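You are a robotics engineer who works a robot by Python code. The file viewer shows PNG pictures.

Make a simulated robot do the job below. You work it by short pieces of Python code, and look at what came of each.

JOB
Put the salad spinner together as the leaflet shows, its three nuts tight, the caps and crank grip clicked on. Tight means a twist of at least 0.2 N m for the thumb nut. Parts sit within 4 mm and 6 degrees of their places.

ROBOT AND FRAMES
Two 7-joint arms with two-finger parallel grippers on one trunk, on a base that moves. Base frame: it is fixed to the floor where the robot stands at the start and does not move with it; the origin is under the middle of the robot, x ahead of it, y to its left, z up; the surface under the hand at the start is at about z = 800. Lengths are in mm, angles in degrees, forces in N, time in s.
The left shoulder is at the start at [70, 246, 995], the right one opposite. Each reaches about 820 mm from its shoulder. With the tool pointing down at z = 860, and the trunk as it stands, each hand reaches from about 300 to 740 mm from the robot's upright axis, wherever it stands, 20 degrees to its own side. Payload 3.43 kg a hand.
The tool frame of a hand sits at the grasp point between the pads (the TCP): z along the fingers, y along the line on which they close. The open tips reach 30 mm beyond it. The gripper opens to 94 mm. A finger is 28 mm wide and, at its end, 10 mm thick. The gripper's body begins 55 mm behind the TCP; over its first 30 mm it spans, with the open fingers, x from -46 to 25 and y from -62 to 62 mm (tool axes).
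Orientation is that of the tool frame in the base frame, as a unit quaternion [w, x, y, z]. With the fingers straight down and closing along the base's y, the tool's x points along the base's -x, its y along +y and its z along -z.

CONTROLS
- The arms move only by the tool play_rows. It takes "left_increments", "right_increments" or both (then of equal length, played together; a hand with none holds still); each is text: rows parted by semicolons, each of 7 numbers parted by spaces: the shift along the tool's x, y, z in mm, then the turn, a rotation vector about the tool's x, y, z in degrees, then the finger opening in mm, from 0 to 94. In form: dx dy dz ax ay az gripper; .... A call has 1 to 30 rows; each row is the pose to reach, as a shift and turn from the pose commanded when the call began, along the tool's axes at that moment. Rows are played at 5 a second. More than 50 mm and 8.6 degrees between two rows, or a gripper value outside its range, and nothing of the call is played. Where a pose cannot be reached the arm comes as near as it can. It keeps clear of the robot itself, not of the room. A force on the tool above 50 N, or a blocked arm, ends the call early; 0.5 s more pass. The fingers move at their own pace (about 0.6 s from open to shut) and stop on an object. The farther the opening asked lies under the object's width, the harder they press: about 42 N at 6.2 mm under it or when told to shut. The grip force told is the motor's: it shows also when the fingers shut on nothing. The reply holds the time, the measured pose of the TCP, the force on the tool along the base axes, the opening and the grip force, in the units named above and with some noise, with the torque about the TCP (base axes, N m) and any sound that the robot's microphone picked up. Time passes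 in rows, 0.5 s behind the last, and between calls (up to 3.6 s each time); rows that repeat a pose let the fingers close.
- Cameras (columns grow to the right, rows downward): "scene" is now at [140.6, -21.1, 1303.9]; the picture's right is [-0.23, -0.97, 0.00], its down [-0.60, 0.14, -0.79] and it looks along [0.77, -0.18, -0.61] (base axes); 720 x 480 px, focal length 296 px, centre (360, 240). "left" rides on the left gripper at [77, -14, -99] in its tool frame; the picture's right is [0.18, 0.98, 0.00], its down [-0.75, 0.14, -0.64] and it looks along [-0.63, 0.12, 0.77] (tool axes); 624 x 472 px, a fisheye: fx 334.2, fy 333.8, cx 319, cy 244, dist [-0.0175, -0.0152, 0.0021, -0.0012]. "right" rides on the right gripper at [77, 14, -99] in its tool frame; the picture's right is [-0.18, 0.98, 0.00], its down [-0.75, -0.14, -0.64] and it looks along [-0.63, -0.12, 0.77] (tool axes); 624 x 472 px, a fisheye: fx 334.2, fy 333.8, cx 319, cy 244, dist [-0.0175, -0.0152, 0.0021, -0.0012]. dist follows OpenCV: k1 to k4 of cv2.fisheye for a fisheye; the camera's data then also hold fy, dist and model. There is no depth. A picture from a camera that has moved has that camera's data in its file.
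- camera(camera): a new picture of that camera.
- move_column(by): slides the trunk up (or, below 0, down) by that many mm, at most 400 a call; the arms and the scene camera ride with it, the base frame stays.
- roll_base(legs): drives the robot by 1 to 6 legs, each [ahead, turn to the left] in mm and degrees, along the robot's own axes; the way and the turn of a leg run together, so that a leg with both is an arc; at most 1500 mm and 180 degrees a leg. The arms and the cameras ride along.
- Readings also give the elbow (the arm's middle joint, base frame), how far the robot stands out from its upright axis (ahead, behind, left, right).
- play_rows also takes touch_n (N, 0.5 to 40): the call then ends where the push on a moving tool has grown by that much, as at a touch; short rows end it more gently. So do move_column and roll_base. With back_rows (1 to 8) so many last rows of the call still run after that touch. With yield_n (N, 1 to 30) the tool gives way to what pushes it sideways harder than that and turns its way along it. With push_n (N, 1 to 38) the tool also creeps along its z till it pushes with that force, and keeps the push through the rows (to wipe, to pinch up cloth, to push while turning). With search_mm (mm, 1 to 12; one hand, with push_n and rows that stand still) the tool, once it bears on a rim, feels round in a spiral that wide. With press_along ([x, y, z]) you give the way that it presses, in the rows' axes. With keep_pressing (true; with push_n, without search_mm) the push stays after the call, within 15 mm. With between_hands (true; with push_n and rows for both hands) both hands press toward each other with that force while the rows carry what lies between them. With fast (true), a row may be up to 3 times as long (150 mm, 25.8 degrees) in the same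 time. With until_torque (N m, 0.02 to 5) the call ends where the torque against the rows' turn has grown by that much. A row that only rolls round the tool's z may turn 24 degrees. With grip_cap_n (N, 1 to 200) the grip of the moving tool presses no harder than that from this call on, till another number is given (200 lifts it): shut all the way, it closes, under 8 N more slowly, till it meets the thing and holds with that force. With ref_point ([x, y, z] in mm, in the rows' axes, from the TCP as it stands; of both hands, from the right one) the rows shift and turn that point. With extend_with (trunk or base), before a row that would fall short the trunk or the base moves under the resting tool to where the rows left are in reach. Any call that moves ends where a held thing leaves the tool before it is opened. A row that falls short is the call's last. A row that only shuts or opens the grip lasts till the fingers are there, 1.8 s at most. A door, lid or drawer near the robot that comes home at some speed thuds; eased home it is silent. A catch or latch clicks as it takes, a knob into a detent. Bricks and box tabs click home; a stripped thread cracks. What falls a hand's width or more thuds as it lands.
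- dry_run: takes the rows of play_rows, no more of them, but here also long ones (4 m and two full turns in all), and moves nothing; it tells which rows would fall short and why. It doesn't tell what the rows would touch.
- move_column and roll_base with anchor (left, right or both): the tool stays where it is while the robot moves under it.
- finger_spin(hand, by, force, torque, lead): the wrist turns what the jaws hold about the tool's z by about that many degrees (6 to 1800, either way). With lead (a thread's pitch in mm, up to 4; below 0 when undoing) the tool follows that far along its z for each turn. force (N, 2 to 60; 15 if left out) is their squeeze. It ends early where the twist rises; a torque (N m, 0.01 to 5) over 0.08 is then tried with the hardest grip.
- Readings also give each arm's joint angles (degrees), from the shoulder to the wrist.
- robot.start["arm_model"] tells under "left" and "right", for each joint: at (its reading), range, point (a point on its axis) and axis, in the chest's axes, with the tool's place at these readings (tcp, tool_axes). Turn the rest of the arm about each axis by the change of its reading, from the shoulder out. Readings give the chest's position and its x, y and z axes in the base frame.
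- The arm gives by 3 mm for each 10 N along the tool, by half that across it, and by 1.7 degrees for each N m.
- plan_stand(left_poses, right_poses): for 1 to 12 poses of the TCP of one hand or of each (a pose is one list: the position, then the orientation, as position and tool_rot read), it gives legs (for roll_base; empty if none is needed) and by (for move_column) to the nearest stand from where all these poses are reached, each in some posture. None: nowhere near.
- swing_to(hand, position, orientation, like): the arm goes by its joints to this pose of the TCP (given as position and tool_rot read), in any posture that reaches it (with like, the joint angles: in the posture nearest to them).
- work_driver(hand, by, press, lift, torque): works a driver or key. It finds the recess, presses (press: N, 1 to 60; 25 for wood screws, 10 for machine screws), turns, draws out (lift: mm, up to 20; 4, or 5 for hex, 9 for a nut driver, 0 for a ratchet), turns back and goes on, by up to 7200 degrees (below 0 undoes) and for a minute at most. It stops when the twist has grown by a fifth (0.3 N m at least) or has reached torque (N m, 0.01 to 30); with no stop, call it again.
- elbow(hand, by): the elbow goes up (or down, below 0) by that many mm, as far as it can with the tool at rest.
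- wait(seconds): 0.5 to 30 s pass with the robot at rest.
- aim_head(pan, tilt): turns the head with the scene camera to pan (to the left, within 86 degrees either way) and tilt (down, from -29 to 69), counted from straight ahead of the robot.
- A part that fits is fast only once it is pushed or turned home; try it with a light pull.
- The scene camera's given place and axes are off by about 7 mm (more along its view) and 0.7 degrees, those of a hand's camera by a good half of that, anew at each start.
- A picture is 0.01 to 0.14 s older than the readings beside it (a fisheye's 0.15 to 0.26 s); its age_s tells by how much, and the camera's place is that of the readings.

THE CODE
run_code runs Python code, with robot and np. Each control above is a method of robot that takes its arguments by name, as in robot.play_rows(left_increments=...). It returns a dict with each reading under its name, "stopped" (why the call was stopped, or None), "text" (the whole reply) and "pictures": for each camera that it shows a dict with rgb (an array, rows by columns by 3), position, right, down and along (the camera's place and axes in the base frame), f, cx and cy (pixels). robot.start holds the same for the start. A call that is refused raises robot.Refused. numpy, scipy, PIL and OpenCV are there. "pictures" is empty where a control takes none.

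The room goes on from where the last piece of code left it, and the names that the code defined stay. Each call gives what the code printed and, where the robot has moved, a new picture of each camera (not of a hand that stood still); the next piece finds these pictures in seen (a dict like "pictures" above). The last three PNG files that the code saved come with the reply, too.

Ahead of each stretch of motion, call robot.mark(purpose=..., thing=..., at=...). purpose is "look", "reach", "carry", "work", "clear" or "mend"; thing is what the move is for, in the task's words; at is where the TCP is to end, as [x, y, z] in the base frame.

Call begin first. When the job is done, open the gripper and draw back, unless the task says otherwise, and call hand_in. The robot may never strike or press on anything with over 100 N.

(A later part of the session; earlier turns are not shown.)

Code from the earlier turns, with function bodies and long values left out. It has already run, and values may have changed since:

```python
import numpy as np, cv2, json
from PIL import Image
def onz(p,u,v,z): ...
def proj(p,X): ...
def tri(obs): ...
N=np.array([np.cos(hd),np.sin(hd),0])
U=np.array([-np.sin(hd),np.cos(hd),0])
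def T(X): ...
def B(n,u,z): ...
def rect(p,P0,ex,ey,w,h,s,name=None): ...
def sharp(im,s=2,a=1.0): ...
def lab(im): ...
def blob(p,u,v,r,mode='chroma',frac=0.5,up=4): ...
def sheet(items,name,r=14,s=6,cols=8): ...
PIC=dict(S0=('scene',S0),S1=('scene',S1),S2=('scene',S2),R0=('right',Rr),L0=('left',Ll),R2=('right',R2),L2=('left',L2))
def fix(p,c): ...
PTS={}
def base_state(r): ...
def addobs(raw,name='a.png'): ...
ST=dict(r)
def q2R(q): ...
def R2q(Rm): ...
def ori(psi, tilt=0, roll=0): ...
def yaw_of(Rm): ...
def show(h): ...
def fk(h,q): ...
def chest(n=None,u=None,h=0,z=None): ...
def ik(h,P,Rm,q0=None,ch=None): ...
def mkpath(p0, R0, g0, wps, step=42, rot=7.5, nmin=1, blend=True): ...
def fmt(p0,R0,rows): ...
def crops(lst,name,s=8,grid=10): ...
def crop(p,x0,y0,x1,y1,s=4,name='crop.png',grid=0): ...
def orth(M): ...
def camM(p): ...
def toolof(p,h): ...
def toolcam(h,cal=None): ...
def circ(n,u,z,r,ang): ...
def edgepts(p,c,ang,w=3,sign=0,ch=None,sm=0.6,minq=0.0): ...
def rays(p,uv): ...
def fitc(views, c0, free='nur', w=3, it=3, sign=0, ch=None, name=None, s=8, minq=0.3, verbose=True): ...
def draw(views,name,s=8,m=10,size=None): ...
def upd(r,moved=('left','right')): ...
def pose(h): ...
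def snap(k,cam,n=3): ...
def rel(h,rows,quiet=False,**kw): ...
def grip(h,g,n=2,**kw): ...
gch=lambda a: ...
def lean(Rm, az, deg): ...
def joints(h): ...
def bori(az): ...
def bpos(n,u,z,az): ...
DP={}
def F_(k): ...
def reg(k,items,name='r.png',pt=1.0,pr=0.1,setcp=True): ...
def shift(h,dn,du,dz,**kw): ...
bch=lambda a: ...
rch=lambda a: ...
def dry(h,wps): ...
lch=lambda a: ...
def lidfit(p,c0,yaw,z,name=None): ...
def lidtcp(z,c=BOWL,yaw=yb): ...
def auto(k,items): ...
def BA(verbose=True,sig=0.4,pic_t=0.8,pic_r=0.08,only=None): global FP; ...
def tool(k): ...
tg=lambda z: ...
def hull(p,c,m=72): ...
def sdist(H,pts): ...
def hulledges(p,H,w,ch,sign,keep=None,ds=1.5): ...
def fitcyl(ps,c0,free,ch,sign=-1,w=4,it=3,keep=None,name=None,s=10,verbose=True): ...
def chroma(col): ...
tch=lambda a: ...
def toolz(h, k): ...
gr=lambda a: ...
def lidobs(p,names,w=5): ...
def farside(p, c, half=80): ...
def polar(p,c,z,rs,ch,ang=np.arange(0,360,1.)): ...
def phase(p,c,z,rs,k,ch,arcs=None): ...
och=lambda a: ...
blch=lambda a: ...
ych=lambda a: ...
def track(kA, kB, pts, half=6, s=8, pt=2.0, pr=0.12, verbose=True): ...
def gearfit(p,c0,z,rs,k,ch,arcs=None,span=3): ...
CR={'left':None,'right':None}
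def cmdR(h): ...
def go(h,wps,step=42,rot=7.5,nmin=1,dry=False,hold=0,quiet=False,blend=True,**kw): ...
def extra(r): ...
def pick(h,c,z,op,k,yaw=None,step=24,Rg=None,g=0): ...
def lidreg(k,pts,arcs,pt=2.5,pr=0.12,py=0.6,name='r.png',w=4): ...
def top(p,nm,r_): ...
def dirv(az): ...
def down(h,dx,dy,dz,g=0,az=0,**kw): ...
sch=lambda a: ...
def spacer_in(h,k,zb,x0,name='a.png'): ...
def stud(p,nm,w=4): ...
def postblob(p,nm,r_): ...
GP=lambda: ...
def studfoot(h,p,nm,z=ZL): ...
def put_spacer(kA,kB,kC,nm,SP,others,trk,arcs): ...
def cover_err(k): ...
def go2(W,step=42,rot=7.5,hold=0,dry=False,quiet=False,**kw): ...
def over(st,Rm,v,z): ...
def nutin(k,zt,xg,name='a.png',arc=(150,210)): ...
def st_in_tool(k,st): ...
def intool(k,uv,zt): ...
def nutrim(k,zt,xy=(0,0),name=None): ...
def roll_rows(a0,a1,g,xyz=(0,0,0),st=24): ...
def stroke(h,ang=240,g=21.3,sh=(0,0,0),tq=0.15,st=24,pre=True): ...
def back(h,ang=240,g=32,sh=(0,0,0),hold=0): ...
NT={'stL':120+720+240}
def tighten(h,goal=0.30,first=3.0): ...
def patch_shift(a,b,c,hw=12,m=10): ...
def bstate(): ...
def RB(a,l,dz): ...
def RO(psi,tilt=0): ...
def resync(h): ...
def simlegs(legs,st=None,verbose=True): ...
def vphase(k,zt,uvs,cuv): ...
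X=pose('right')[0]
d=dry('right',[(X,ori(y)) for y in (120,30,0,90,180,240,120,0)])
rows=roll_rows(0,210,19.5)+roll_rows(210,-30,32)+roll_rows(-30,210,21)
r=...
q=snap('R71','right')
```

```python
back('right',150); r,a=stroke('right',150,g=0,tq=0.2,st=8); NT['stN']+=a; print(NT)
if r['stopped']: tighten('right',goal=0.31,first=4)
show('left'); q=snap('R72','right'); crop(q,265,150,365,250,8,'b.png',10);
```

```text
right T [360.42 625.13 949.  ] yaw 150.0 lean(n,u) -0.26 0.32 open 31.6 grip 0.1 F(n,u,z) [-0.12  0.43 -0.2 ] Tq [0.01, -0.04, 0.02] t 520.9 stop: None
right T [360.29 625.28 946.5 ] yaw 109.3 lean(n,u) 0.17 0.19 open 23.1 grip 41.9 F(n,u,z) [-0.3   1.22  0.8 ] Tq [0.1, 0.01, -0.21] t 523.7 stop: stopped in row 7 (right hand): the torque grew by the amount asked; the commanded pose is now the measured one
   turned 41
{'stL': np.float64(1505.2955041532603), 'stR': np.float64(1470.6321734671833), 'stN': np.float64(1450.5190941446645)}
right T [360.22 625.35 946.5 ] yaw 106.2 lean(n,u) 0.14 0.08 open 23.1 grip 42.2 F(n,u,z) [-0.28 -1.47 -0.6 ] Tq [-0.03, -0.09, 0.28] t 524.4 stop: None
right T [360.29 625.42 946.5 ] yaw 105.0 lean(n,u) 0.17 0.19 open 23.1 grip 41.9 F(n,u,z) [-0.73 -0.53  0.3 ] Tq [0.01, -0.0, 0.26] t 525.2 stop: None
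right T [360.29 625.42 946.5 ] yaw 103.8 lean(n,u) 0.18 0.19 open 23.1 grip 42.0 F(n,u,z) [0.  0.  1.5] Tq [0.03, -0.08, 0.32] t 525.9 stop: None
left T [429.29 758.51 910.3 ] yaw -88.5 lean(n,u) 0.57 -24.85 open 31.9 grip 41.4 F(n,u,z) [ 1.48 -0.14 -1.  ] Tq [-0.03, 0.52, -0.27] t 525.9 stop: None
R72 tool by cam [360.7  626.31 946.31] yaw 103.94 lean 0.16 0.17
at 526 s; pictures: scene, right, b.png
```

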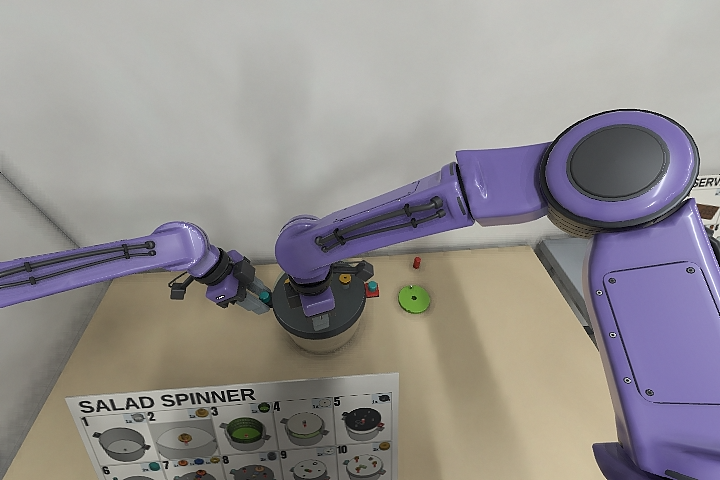

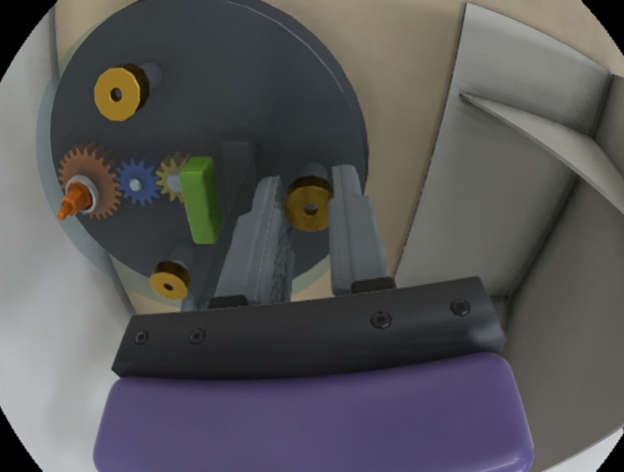

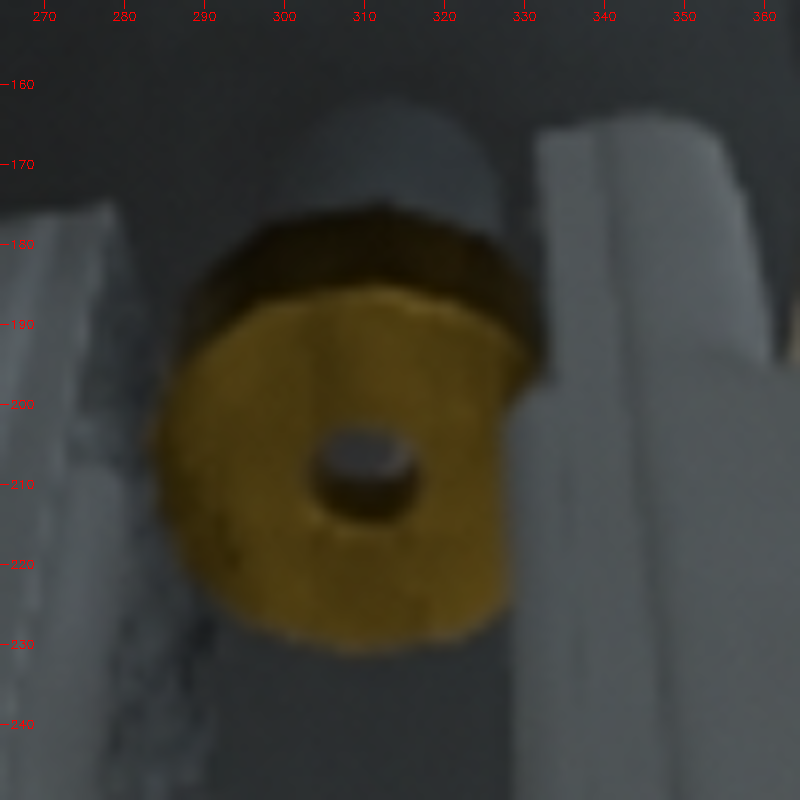

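```python
r=rel('right',[[0,0,0,0,0,a,0] for a in (1.5,3,3)])
robot.mark(purpose='clear',thing='thumb nut',at=B(362,622,975).tolist())
rel('right',[[0,0,0,0,0,0,38]]); resync('right')
robot.mark(purpose='reach',thing='crank wheel',at=B(465,395,811).tolist())
go('right',[(B(362,620,975),ori(100),50),(B(440,440,965),ori(100),90),(B(465,395,862),ori(100),94)],hold=3,step=38)
q=snap('R73','right'); crop(q,190,60,430,260,5,'a.png',20);
```

```text
right T [360.29 625.42 946.5 ] yaw 101.1 lean(n,u) 0.14 0.07 open 23.1 grip 41.9 F(n,u,z) [ 0.18 -0.65  0.4 ] Tq [0.05, -0.07, 0.32] t 526.7 stop: None
right T [360.44 625.56 946.4 ] yaw 100.5 lean(n,u) 0.11 -0.04 open 38.3 grip 0.1 F(n,u,z) [ 0.08  0.21 -0.8 ] Tq [-0.01, -0.02, -0.01] t 527.2 stop: None
right T [463.57 394.24 860.3 ] yaw 99.5 lean(n,u) -0.03 0.25 open 93.9 grip 0.0 F(n,u,z) [ 0.07 -0.07  0.6 ] Tq [0.04, -0.02, 0.01] t 529.9 stop: None
R73 tool by cam [463.67 395.   860.13] yaw 99.64 lean -0.08 0.32
at 530 s; pictures: scene, right, a.png
```

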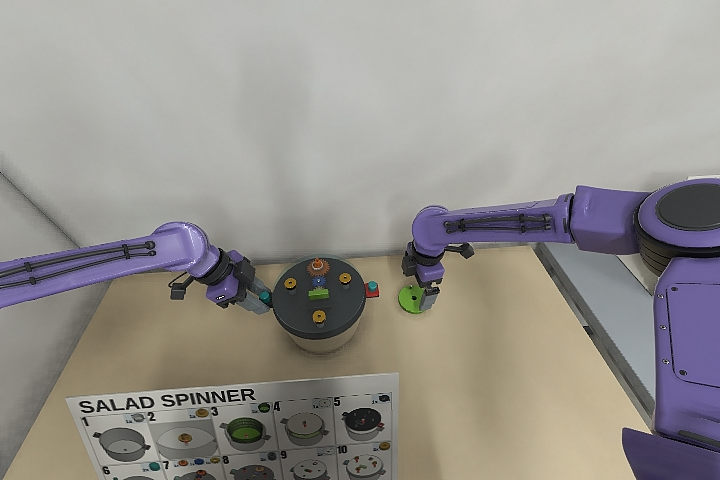

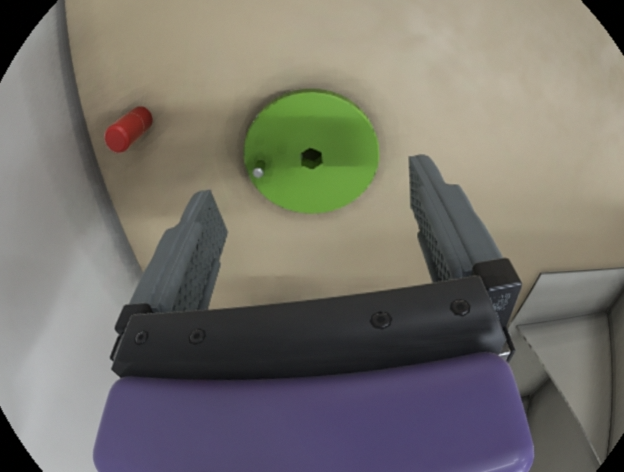

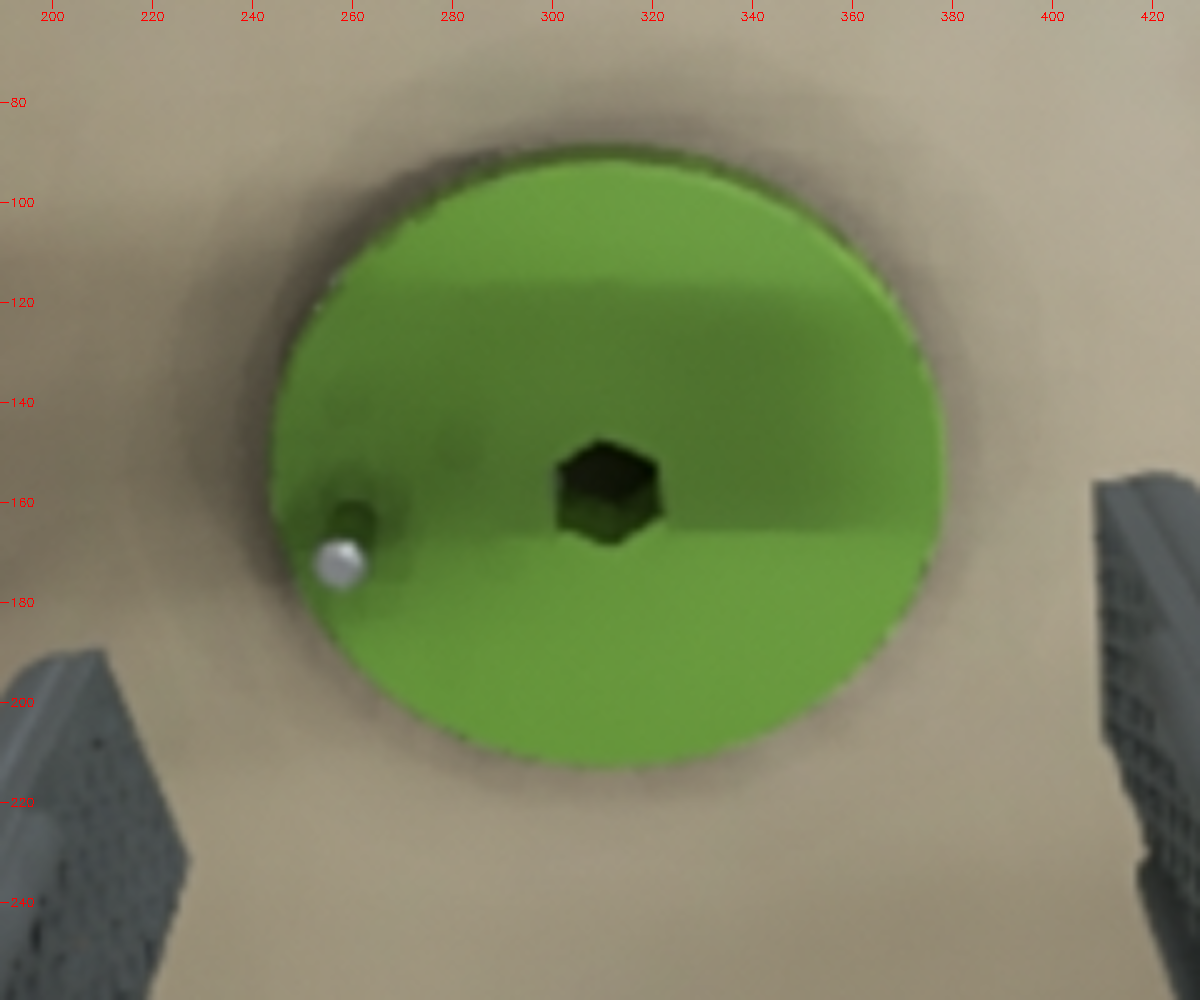

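```python
zw=789.5
X=T(onz(q,311.3,158,zw)); cw=fitc([(q,[(0,200)])],(X[0],X[1],zw,38.5),'nur',w=5,sign=-1,ch=gch)
hv=[T(onz(q,*uv,zw)) for uv in [(310,147.3),(321,152.3),(322.3,163),(311.3,168.7),(300.8,164.5),(300.8,153)]]; hc=np.mean(hv,0); print('hex centre',hc)
print('corner az',[round(float(np.degrees(np.arctan2(*(a-hc)[1::-1]))%60),1) for a in hv],'r',[round(float(np.linalg.norm(a-hc)),1) for a in hv])
print('hexfit',gearfit(q,hc[:2],zw,[5.9,6.3,6.7],6,gch,span=1))
pb=T(onz(q,260,164.5,zw)); print('pin base',pb,'az',np.degrees(np.arctan2(*(pb-hc)[1::-1])),'r',np.linalg.norm(pb-hc))
for z in (799,801,803,805): print(z,T(onz(q,257.6,172,z)))
ims=[]
for k in ['L62','R47','R49','R46']:
    pk=F_(k); ims.append(rect(pk,B(498.9+14,628.8+14,928),-U,-N,28,28,12))
Image.fromarray(np.hstack(ims)).save('b.png'); rect(q,B(hc[0]+42,hc[1]+42,zw),-U,-N,84,84,8,'a.png');
```

```text
circle [464.42 394.49 789.5   39.44] mad px 0.08 n 50
hex centre [464.33 395.04 789.5 ]
corner az [33.3, 32.6, 33.4, 29.9, 33.4, 28.9] r [7.0, 6.9, 7.2, 6.9, 7.3, 6.7]
hexfit (array([464.5 , 395.03]), 3.96, 2.2)
pin base [494.5  398.18 789.5 ] az 5.941909273088311 r 30.334614766517078
799 [494.45 398.14 799.  ]
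801 [494.02 397.08 801.  ]
803 [493.59 396.03 803.  ]
805 [493.16 394.97 805.  ]
at 530 s; pictures: b.png, a.png
```

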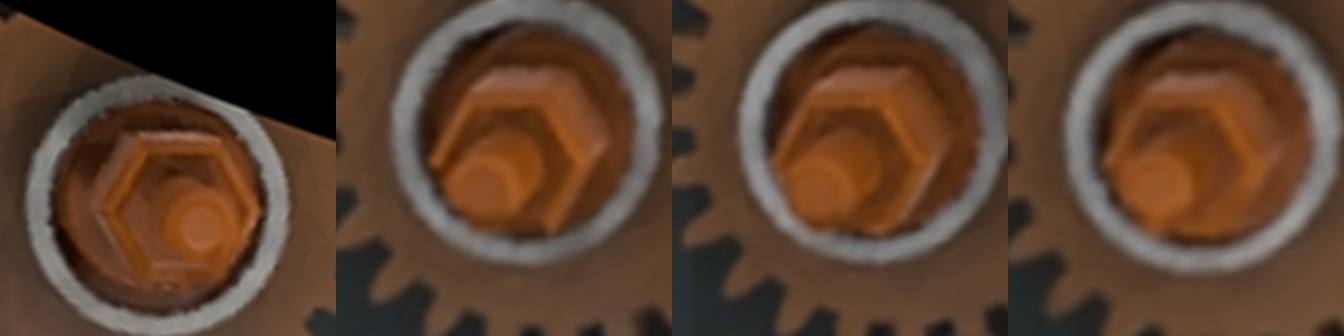

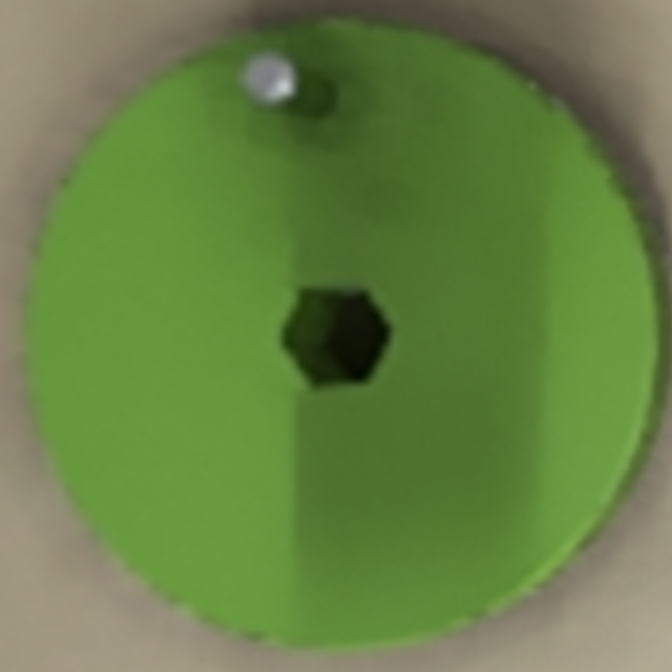

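```python
a0=PTS['lfR']; a1=PTS['lfL']; up=PTS['lfTR']-PTS['lfR']; H=np.linalg.norm(up); up=up/H; ex=(a0-a1)/np.linalg.norm(a0-a1); nrm=np.cross(ex,up)
if nrm@N>0: nrm=-nrm
Xc=a0-ex*70+up*50; L=[]
for k,(cam,p0) in PIC.items():
    pk=F_(k); d=Xc-np.array(pk['position']); dist=np.linalg.norm(d); cs=-(d@nrm)/dist; uv=proj(pk,Xc)
    if cs>0.15 and d@np.array(pk['along'])>0 and 10<uv[0]<pk['rgb'].shape[1]-10 and 10<uv[1]<pk['rgb'].shape[0]-10:
        sc=np.linalg.norm(proj(pk,Xc+ex)-uv)*np.linalg.norm(proj(pk,Xc+up)-uv); L.append((sc**.5,k,uv.round().tolist()))
L.sort(reverse=True); print(L[:12])
ims=[]
for sc,k,uv in L[:6]:
    im=rect(F_(k),a1+up*105,ex,-up,425,105,1.7).copy(); cv2.putText(im,k,(2,14),0,0.5,(255,0,0),1); ims.append(im)
while len(ims)<6: ims.append(ims[-1]*0)
Image.fromarray(np.vstack([np.hstack(ims[i:i+2]) for i in (0,2,4)])).save('a.png')
import os; print([f for f in os.listdir('.') if f.endswith('png')])
```

```text
[(np.float64(0.6154848095251411), 'L2', [181.0, 84.0]), (np.float64(0.6003020441693439), 'R66', [58.0, 251.0]), (np.float64(0.5621497734183866), 'L0', [246.0, 359.0]), (np.float64(0.49128904681083263), 'S3', [367.0, 436.0]), (np.float64(0.49043860758983826), 'S18', [315.0, 446.0]), (np.float64(0.4899485320447138), 'S17', [315.0, 446.0]), (np.float64(0.47847286527099003), 'S7', [368.0, 417.0]), (np.float64(0.38691374358846625), 'S19', [187.0, 248.0]), (np.float64(0.37995435160577634), 'S2', [345.0, 283.0]), (np.float64(0.36809524293817353), 'S1', [485.0, 61.0]), (np.float64(0.32167896175952027), 'S23', [341.0, 215.0]), (np.float64(0.29848903630294404), 'S0', [216.0, 222.0])]
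['r.png', 'a_cvL.png', 'a.png', 'c.png', 'a_cvN.png', 'b.png']
at 530 s; pictures: a.png
```

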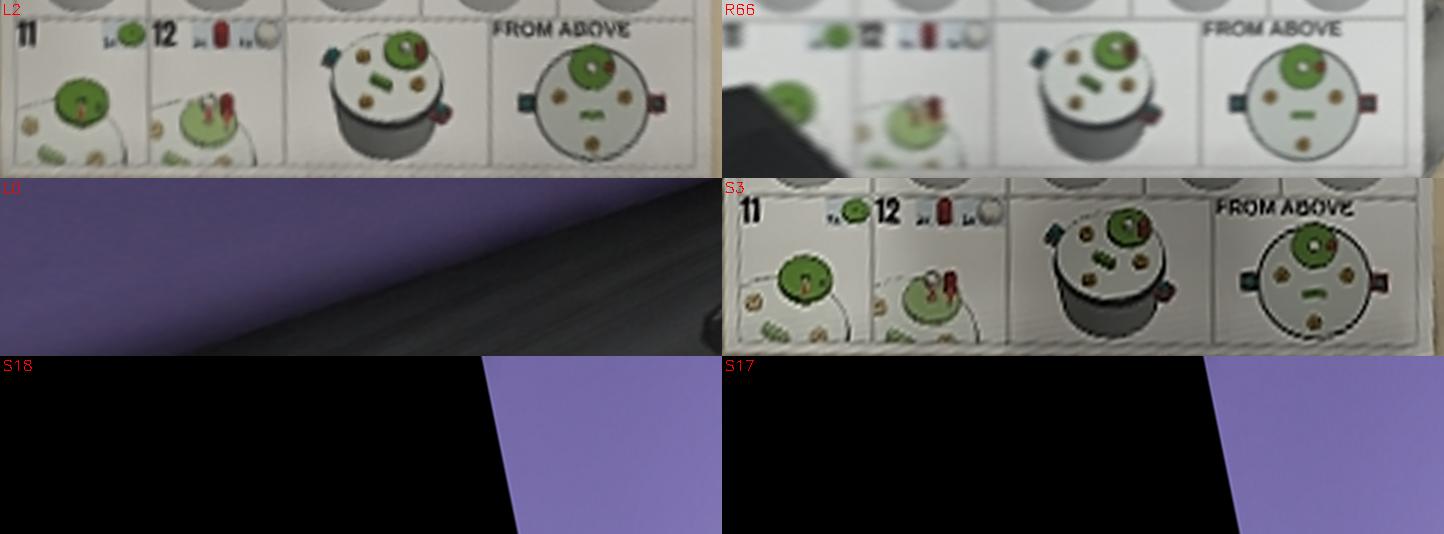

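```python
keys=[k for k in PIC if k[0] in 'LR' and int(k[1:])<=24]
tiles=[]
for k in keys:
    im=cv2.resize(np.asarray(PIC[k][1]['rgb']),(208,157),interpolation=cv2.INTER_AREA).copy(); cv2.putText(im,k,(2,14),0,0.5,(255,0,0),1); tiles.append(im)
while len(tiles)%7: tiles.append(tiles[0]*0)
Image.fromarray(np.vstack([np.hstack(tiles[i:i+7]) for i in range(0,len(tiles),7)])).save('a.png')
rect(F_('L2'),a1+up*300,ex,-up,425,300,3,'b.png');
```

```text
at 530 s; pictures: a.png, b.png
```

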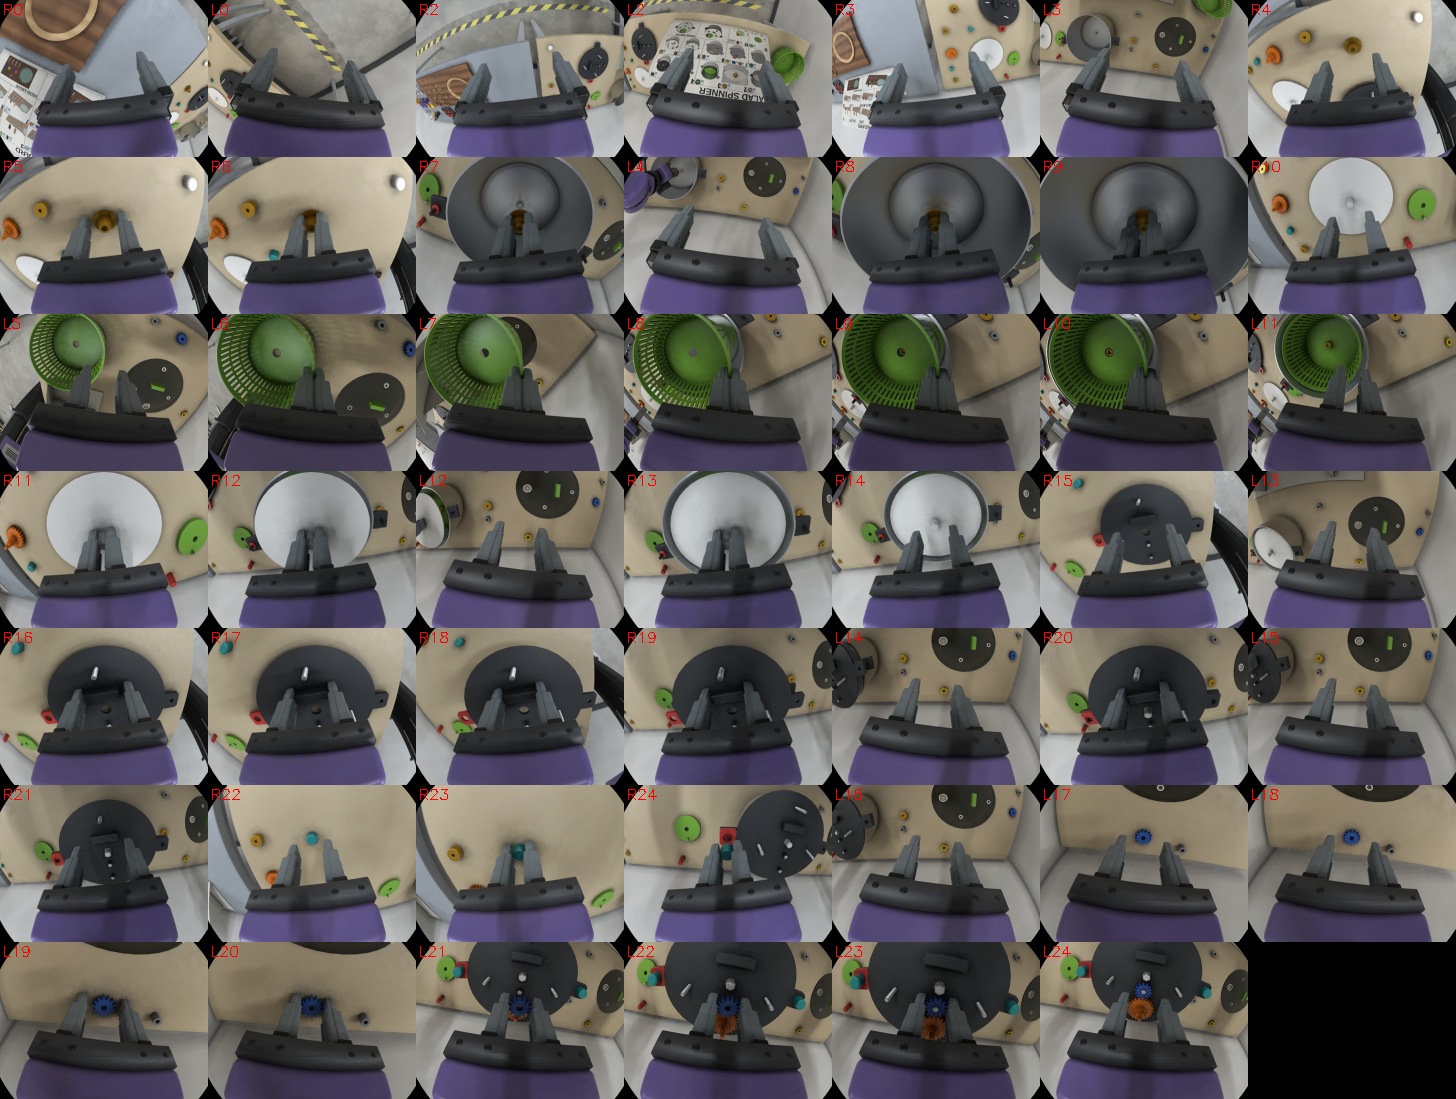

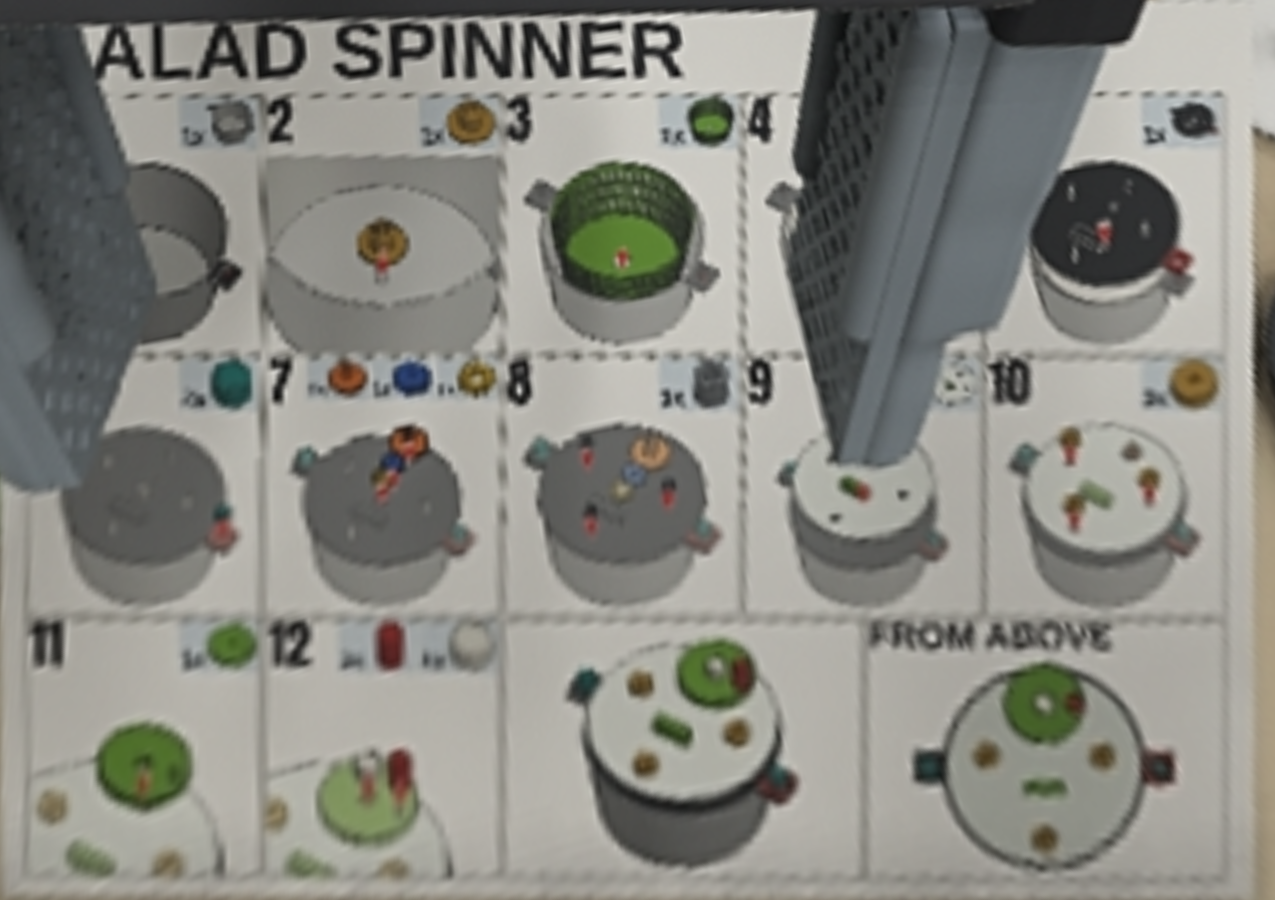

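```python
CR['right']=ori(99.6)
go('right',[(B(464.4,394.8,818),ori(99.6),94)],step=22,quiet=True)
dz=pose('right')[0][2]-810.6
r=rel('right',[[0,0,z,0,0,0,94] for z in (dz*.45,dz*.8,dz)],touch_n=3)
rel('right',[[0,0,0,0,0,0,74.5]]*2)
q=snap('R74','right'); crop(q,190,90,430,290,5,'a.png',20);
```

```text
right T [464.84 394.18 810.5 ] yaw 99.5 lean(n,u) -0.03 0.25 open 93.9 grip 0.0 F(n,u,z) [0.01 0.14 0.2 ] Tq [0.01, 0.01, 0.0] t 532.2 stop: None
right T [464.85 394.32 810.5 ] yaw 99.5 lean(n,u) -0.07 0.15 open 78.7 grip 25.6 F(n,u,z) [-0.25  0.72  1.8 ] Tq [-0.04, -0.06, 0.0] t 533.3 stop: None
R74 tool by cam [465.44 394.84 809.52] yaw 99.62 lean -0.09 0.23
at 533 s; pictures: scene, right, a.png
```

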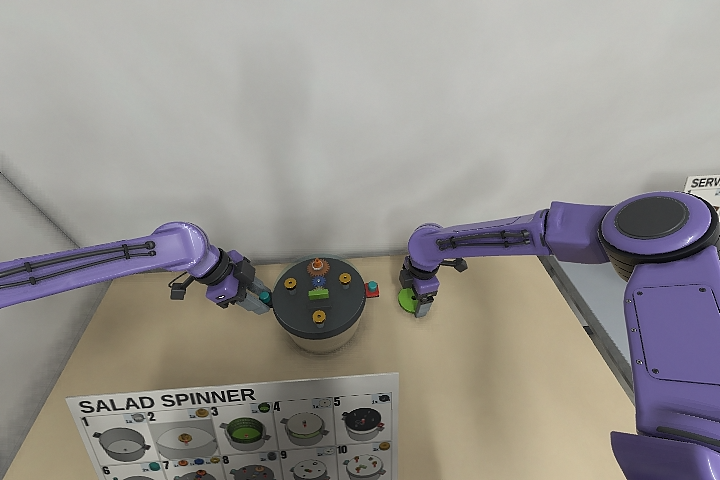

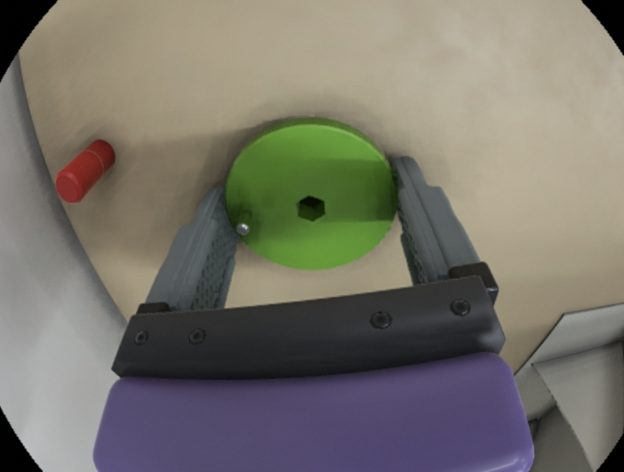

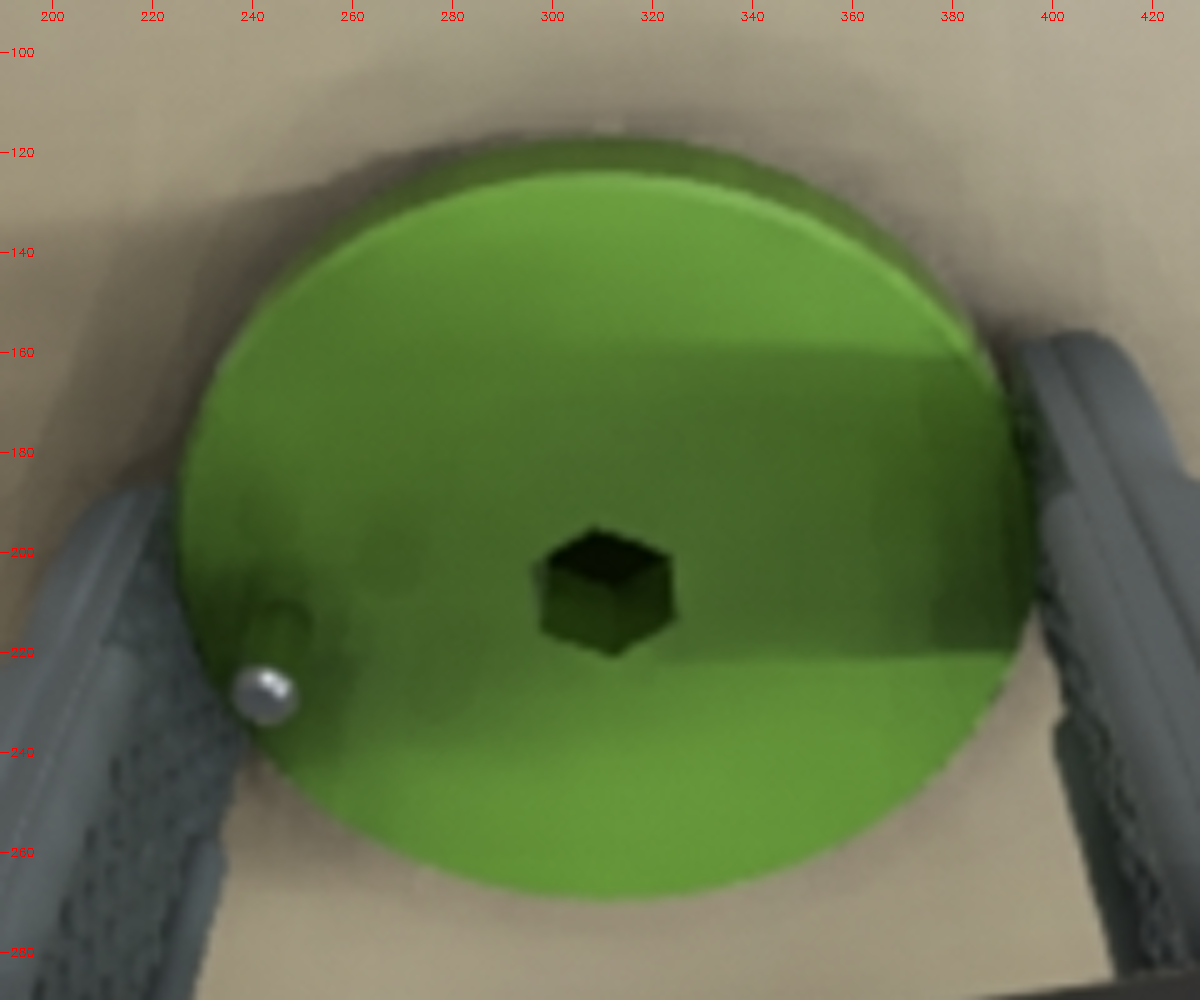

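```python
P_,Rm=tool('R74')
HXU=[(308.6,194.8),(323.4,201.2),(324.7,213.7),(312,221),(297.5,215),(296.8,203.5)]
for zt in (18.5,20,21.5):
    hv=np.array([intool('R74',uv,zt) for uv in HXU]); hc=hv.mean(0); X=T(P_+Rm.apply(hc))
    cw=fitc([(q,[(20,180)])],(X[0],X[1],X[2],39.5),'nur',w=4,sign=-1,ch=gch,verbose=False)
    cw2=fitc([(q,[(20,180),(225,335)])],(X[0],X[1],X[2],39.5),'nur',w=3,sign=-1,ch=lambda a:a[...,1]-a[...,2],verbose=False)
    print(zt,'hex',hc.round(2),'phase',np.round([np.degrees(np.arctan2(a[1]-hc[1],a[0]-hc[0]))%60 for a in hv],1),'r',np.linalg.norm(hv-hc,axis=1).mean().round(2),'rim',Rm.inv().apply(B(*cw[:3])-P_).round(2),cw[3].round(2),Rm.inv().apply(B(*cw2[:3])-P_).round(2),cw2[3].round(2))
for zb in (29,30,31,32): print(zb,'bottom far corner',intool('R74',(312.5,207),zb),'top far corner',intool('R74',(312,221),20))
print('pin top',[intool('R74',(242.3,228.6),z) for z in (8,10,12)],'pin base',intool('R74',(246,215.5),20))
print('red grip',T(tri([(q,68,186),(F_('R73'),117,139)])[0]))
```

```text
18.5 hex [ 0.36  0.12 18.5 ] phase [4.7 6.8 5.1 5.7 9.1 4. ] r 6.94 rim [ 0.92  0.21 18.5 ] 38.83 [ 1.18  0.25 18.5 ] 39.01
20 hex [-0.63 -0.11 20.  ] phase [4.7 6.8 5.1 5.7 9.1 4. ] r 7.02 rim [-0.06 -0.02 20.  ] 39.31 [ 0.2   0.02 20.  ] 39.49
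21.5 hex [-1.62 -0.34 21.5 ] phase [4.7 6.8 5.1 5.7 9.1 4. ] r 7.11 rim [-1.05 -0.25 21.5 ] 39.78 [-0.78 -0.21 21.5 ] 39.96
29 bottom far corner [-5.98 -0.37 29.  ] top far corner [-7.73 -0.81 20.  ]
30 bottom far corner [-6.63 -0.52 30.  ] top far corner [-7.73 -0.81 20.  ]
31 bottom far corner [-7.29 -0.66 31.  ] top far corner [-7.73 -0.81 20.  ]
32 bottom far corner [-7.95 -0.81 32.  ] top far corner [-7.73 -0.81 20.  ]
pin top [array([  2.56, -29.52,   8.  ]), array([  1.15, -30.38,  10.  ]), array([ -0.25, -31.24,  12.  ])] pin base [  1.18 -30.44  20.  ]
red grip [570.4  363.17 811.95]
at 533 s; pictures: none, as the robot has not moved
```

```python
ims=[]
for k in ['R47','R49','R46','L54','L55']:
    pk=F_(k); row=[]
    for z in (928,936):
        im=rect(pk,B(498.9+12,628.8+12,z),-U,-N,24,24,12).copy(); cv2.drawMarker(im,(144,144),(0,255,255),cv2.MARKER_CROSS,12,1); cv2.putText(im,'%s %d'%(k,z),(2,14),0,0.5,(255,255,0),1)
        if z==928:
            for a in np.radians(np.arange(32.5,392,60)): cv2.circle(im,(int(144-12*6.6*np.sin(a)),int(144-12*6.6*np.cos(a))),2,(0,255,255),-1)
        row.append(im)
    ims.append(np.vstack(row))
Image.fromarray(np.hstack(ims)).save('b.png')
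```

```text
at 533 s; pictures: b.png
```

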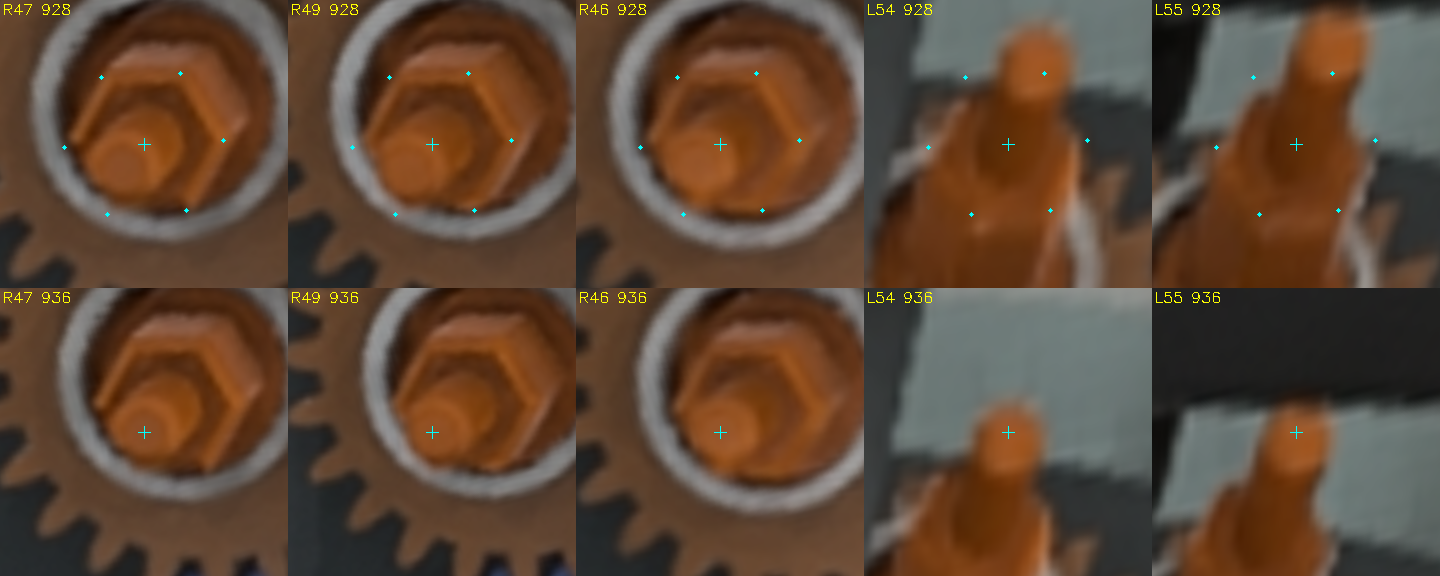

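```python
PTS['shaft']=B(499.0,628.6,928); vW=np.array([-0.7,-0.1,20.5]); Rw=ori(37.2)
robot.mark(purpose='carry',thing='crank wheel',at=over('shaft',Rw,vW,948).tolist())
go('right',[(B(465,395,860),ori(98),74.5),(B(476,440,968),ori(75),74.5),(over('shaft',Rw,vW,980),Rw,74.5)],step=34,hold=3); show('left')
q=snap('R75','right'); crop(q,0,0,624,472,2,'a.png',50)
PTS['nutN']=B(362.5,624,927.2)
pr_=proj(q,[PTS['nutL'],PTS['nutR'],PTS['hex'],PTS['post1']]); print(pr_)
crops([(q,max(0,int(a[0])-18),max(0,int(a[1])-18),36,36) for a in pr_ if a[1]>0],'b.png',s=10)
```

```text
right T [496.97 626.62 980.5 ] yaw 37.3 lean(n,u) -0.06 0.25 open 78.7 grip 25.2 F(n,u,z) [-0.46 -0.69 -1.  ] Tq [0.03, -0.02, 0.02] t 536.4 stop: None
left T [429.29 758.65 910.2 ] yaw -88.5 lean(n,u) 0.57 -24.85 open 31.9 grip 42.4 F(n,u,z) [-1.33  1.76  1.9 ] Tq [-0.13, 0.64, -0.35] t 536.4 stop: None
R75 tool by cam [496.02 627.39 981.06] yaw 37.43 lean -0.01 0.28
[[450.47 142.59]
 [244.54  46.73]
 [362.41  64.56]
 [340.8  105.02]]
at 536 s; pictures: scene, right, a.png, b.png
```

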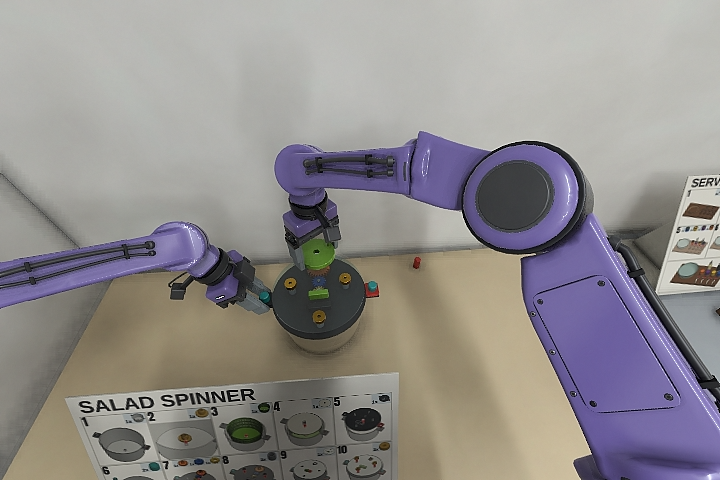

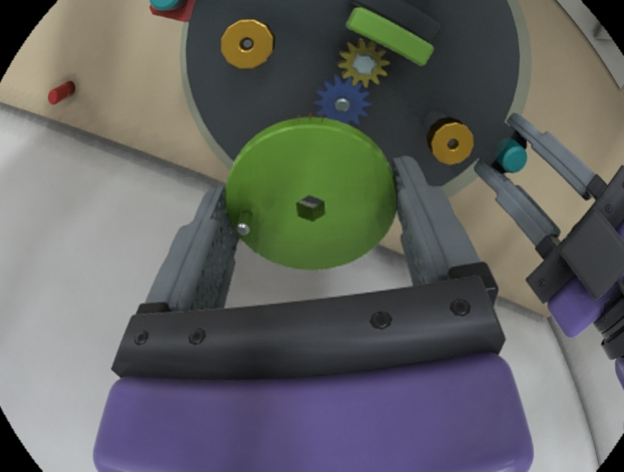

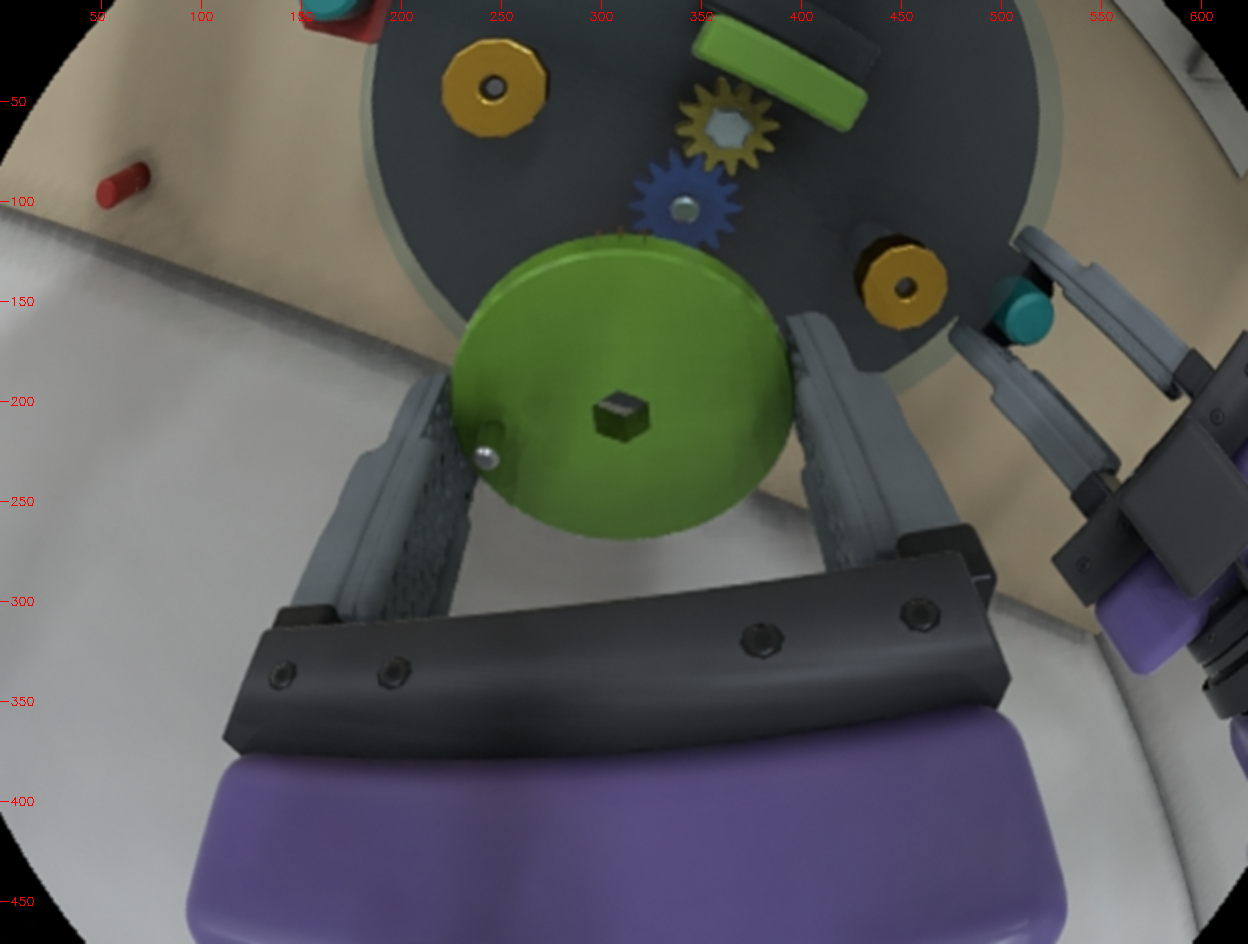

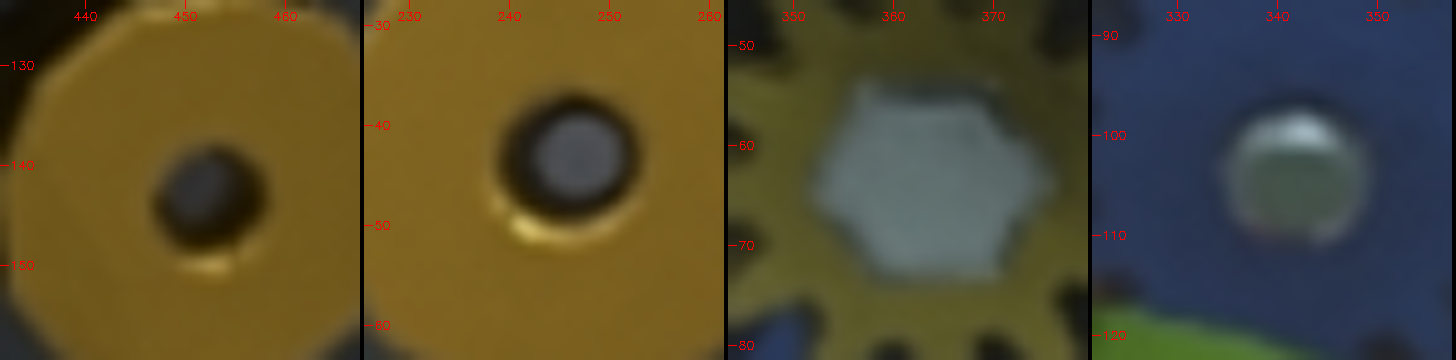

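```python
q=lidreg('R75',[('nutL',(452.4,143.3)),('nutR',(245.9,43.5)),('hex',(363.7,64.0)),('post1',(341.8,105.3))],[(-78,-35),(112,150)],pt=3,py=1.0,w=5)
P_,Rm=tool('R75'); print('yaw in lid frame',yaw_of(Rm)); w=st_in_tool('R75','shaft'); e=w-vW; print('err',e.round(2))
azc=yaw_of(Rm)-37.6
down('right',e[0],e[1],w[2]-31.5-3,g=74.5,az=azc)
q=snap('R76','right'); DP['R76']=DP['R75'].copy()
TPW=[(B(448.5,569.3,927),14),(B(444.1,684.4,927),14),(B(434.6,626.5,905),12),(B(416,642,930),8),(B(416,610,930),8),(B(429.5,742,909),9)]
q=track('R75','R76',TPW); w=st_in_tool('R76','shaft'); print('err',(w-vW).round(2),'yaw',yaw_of(tool('R76')[1])); crops([(F_('R75'),288,185,45,45),(q,288,185,45,45)],'b.png',s=15)
print(proj(q,B(499,628.6,936)))
```

```text
lidreg R75 pt res px [-0.7, 0.0, 0.4, 0.7, 0.6, -0.0, 0.2, -1.0] edge mad 0.13 28 tool [496.87 627.69 980.39] shift [ 0.85  0.3  -0.67] dyaw 0.71
yaw in lid frame 38.14415245484125
stud in tool [-2.16 -0.71 52.39]
err [-1.46 -0.61 31.89]
right T [499.06 628.79 964.  ] yaw 36.9 lean(n,u) -0.07 0.09 open 78.7 grip 25.0 F(n,u,z) [ 0.63 -0.1  -0.9 ] Tq [-0.01, -0.01, 0.0] t 537.7 stop: None
R76 tool by cam [498.94 627.99 962.43] yaw 36.88 lean -0.11 0.27
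track R75 R76 6 pts, max res px 0.25 tool [499.24 627.85 962.98]
stud in tool [-0.22  0.67 34.98]
err [ 0.48  0.77 14.48] yaw 37.581912808030566
[312.17 198.96]
at 538 s; pictures: scene, right, r.png, b.png
```

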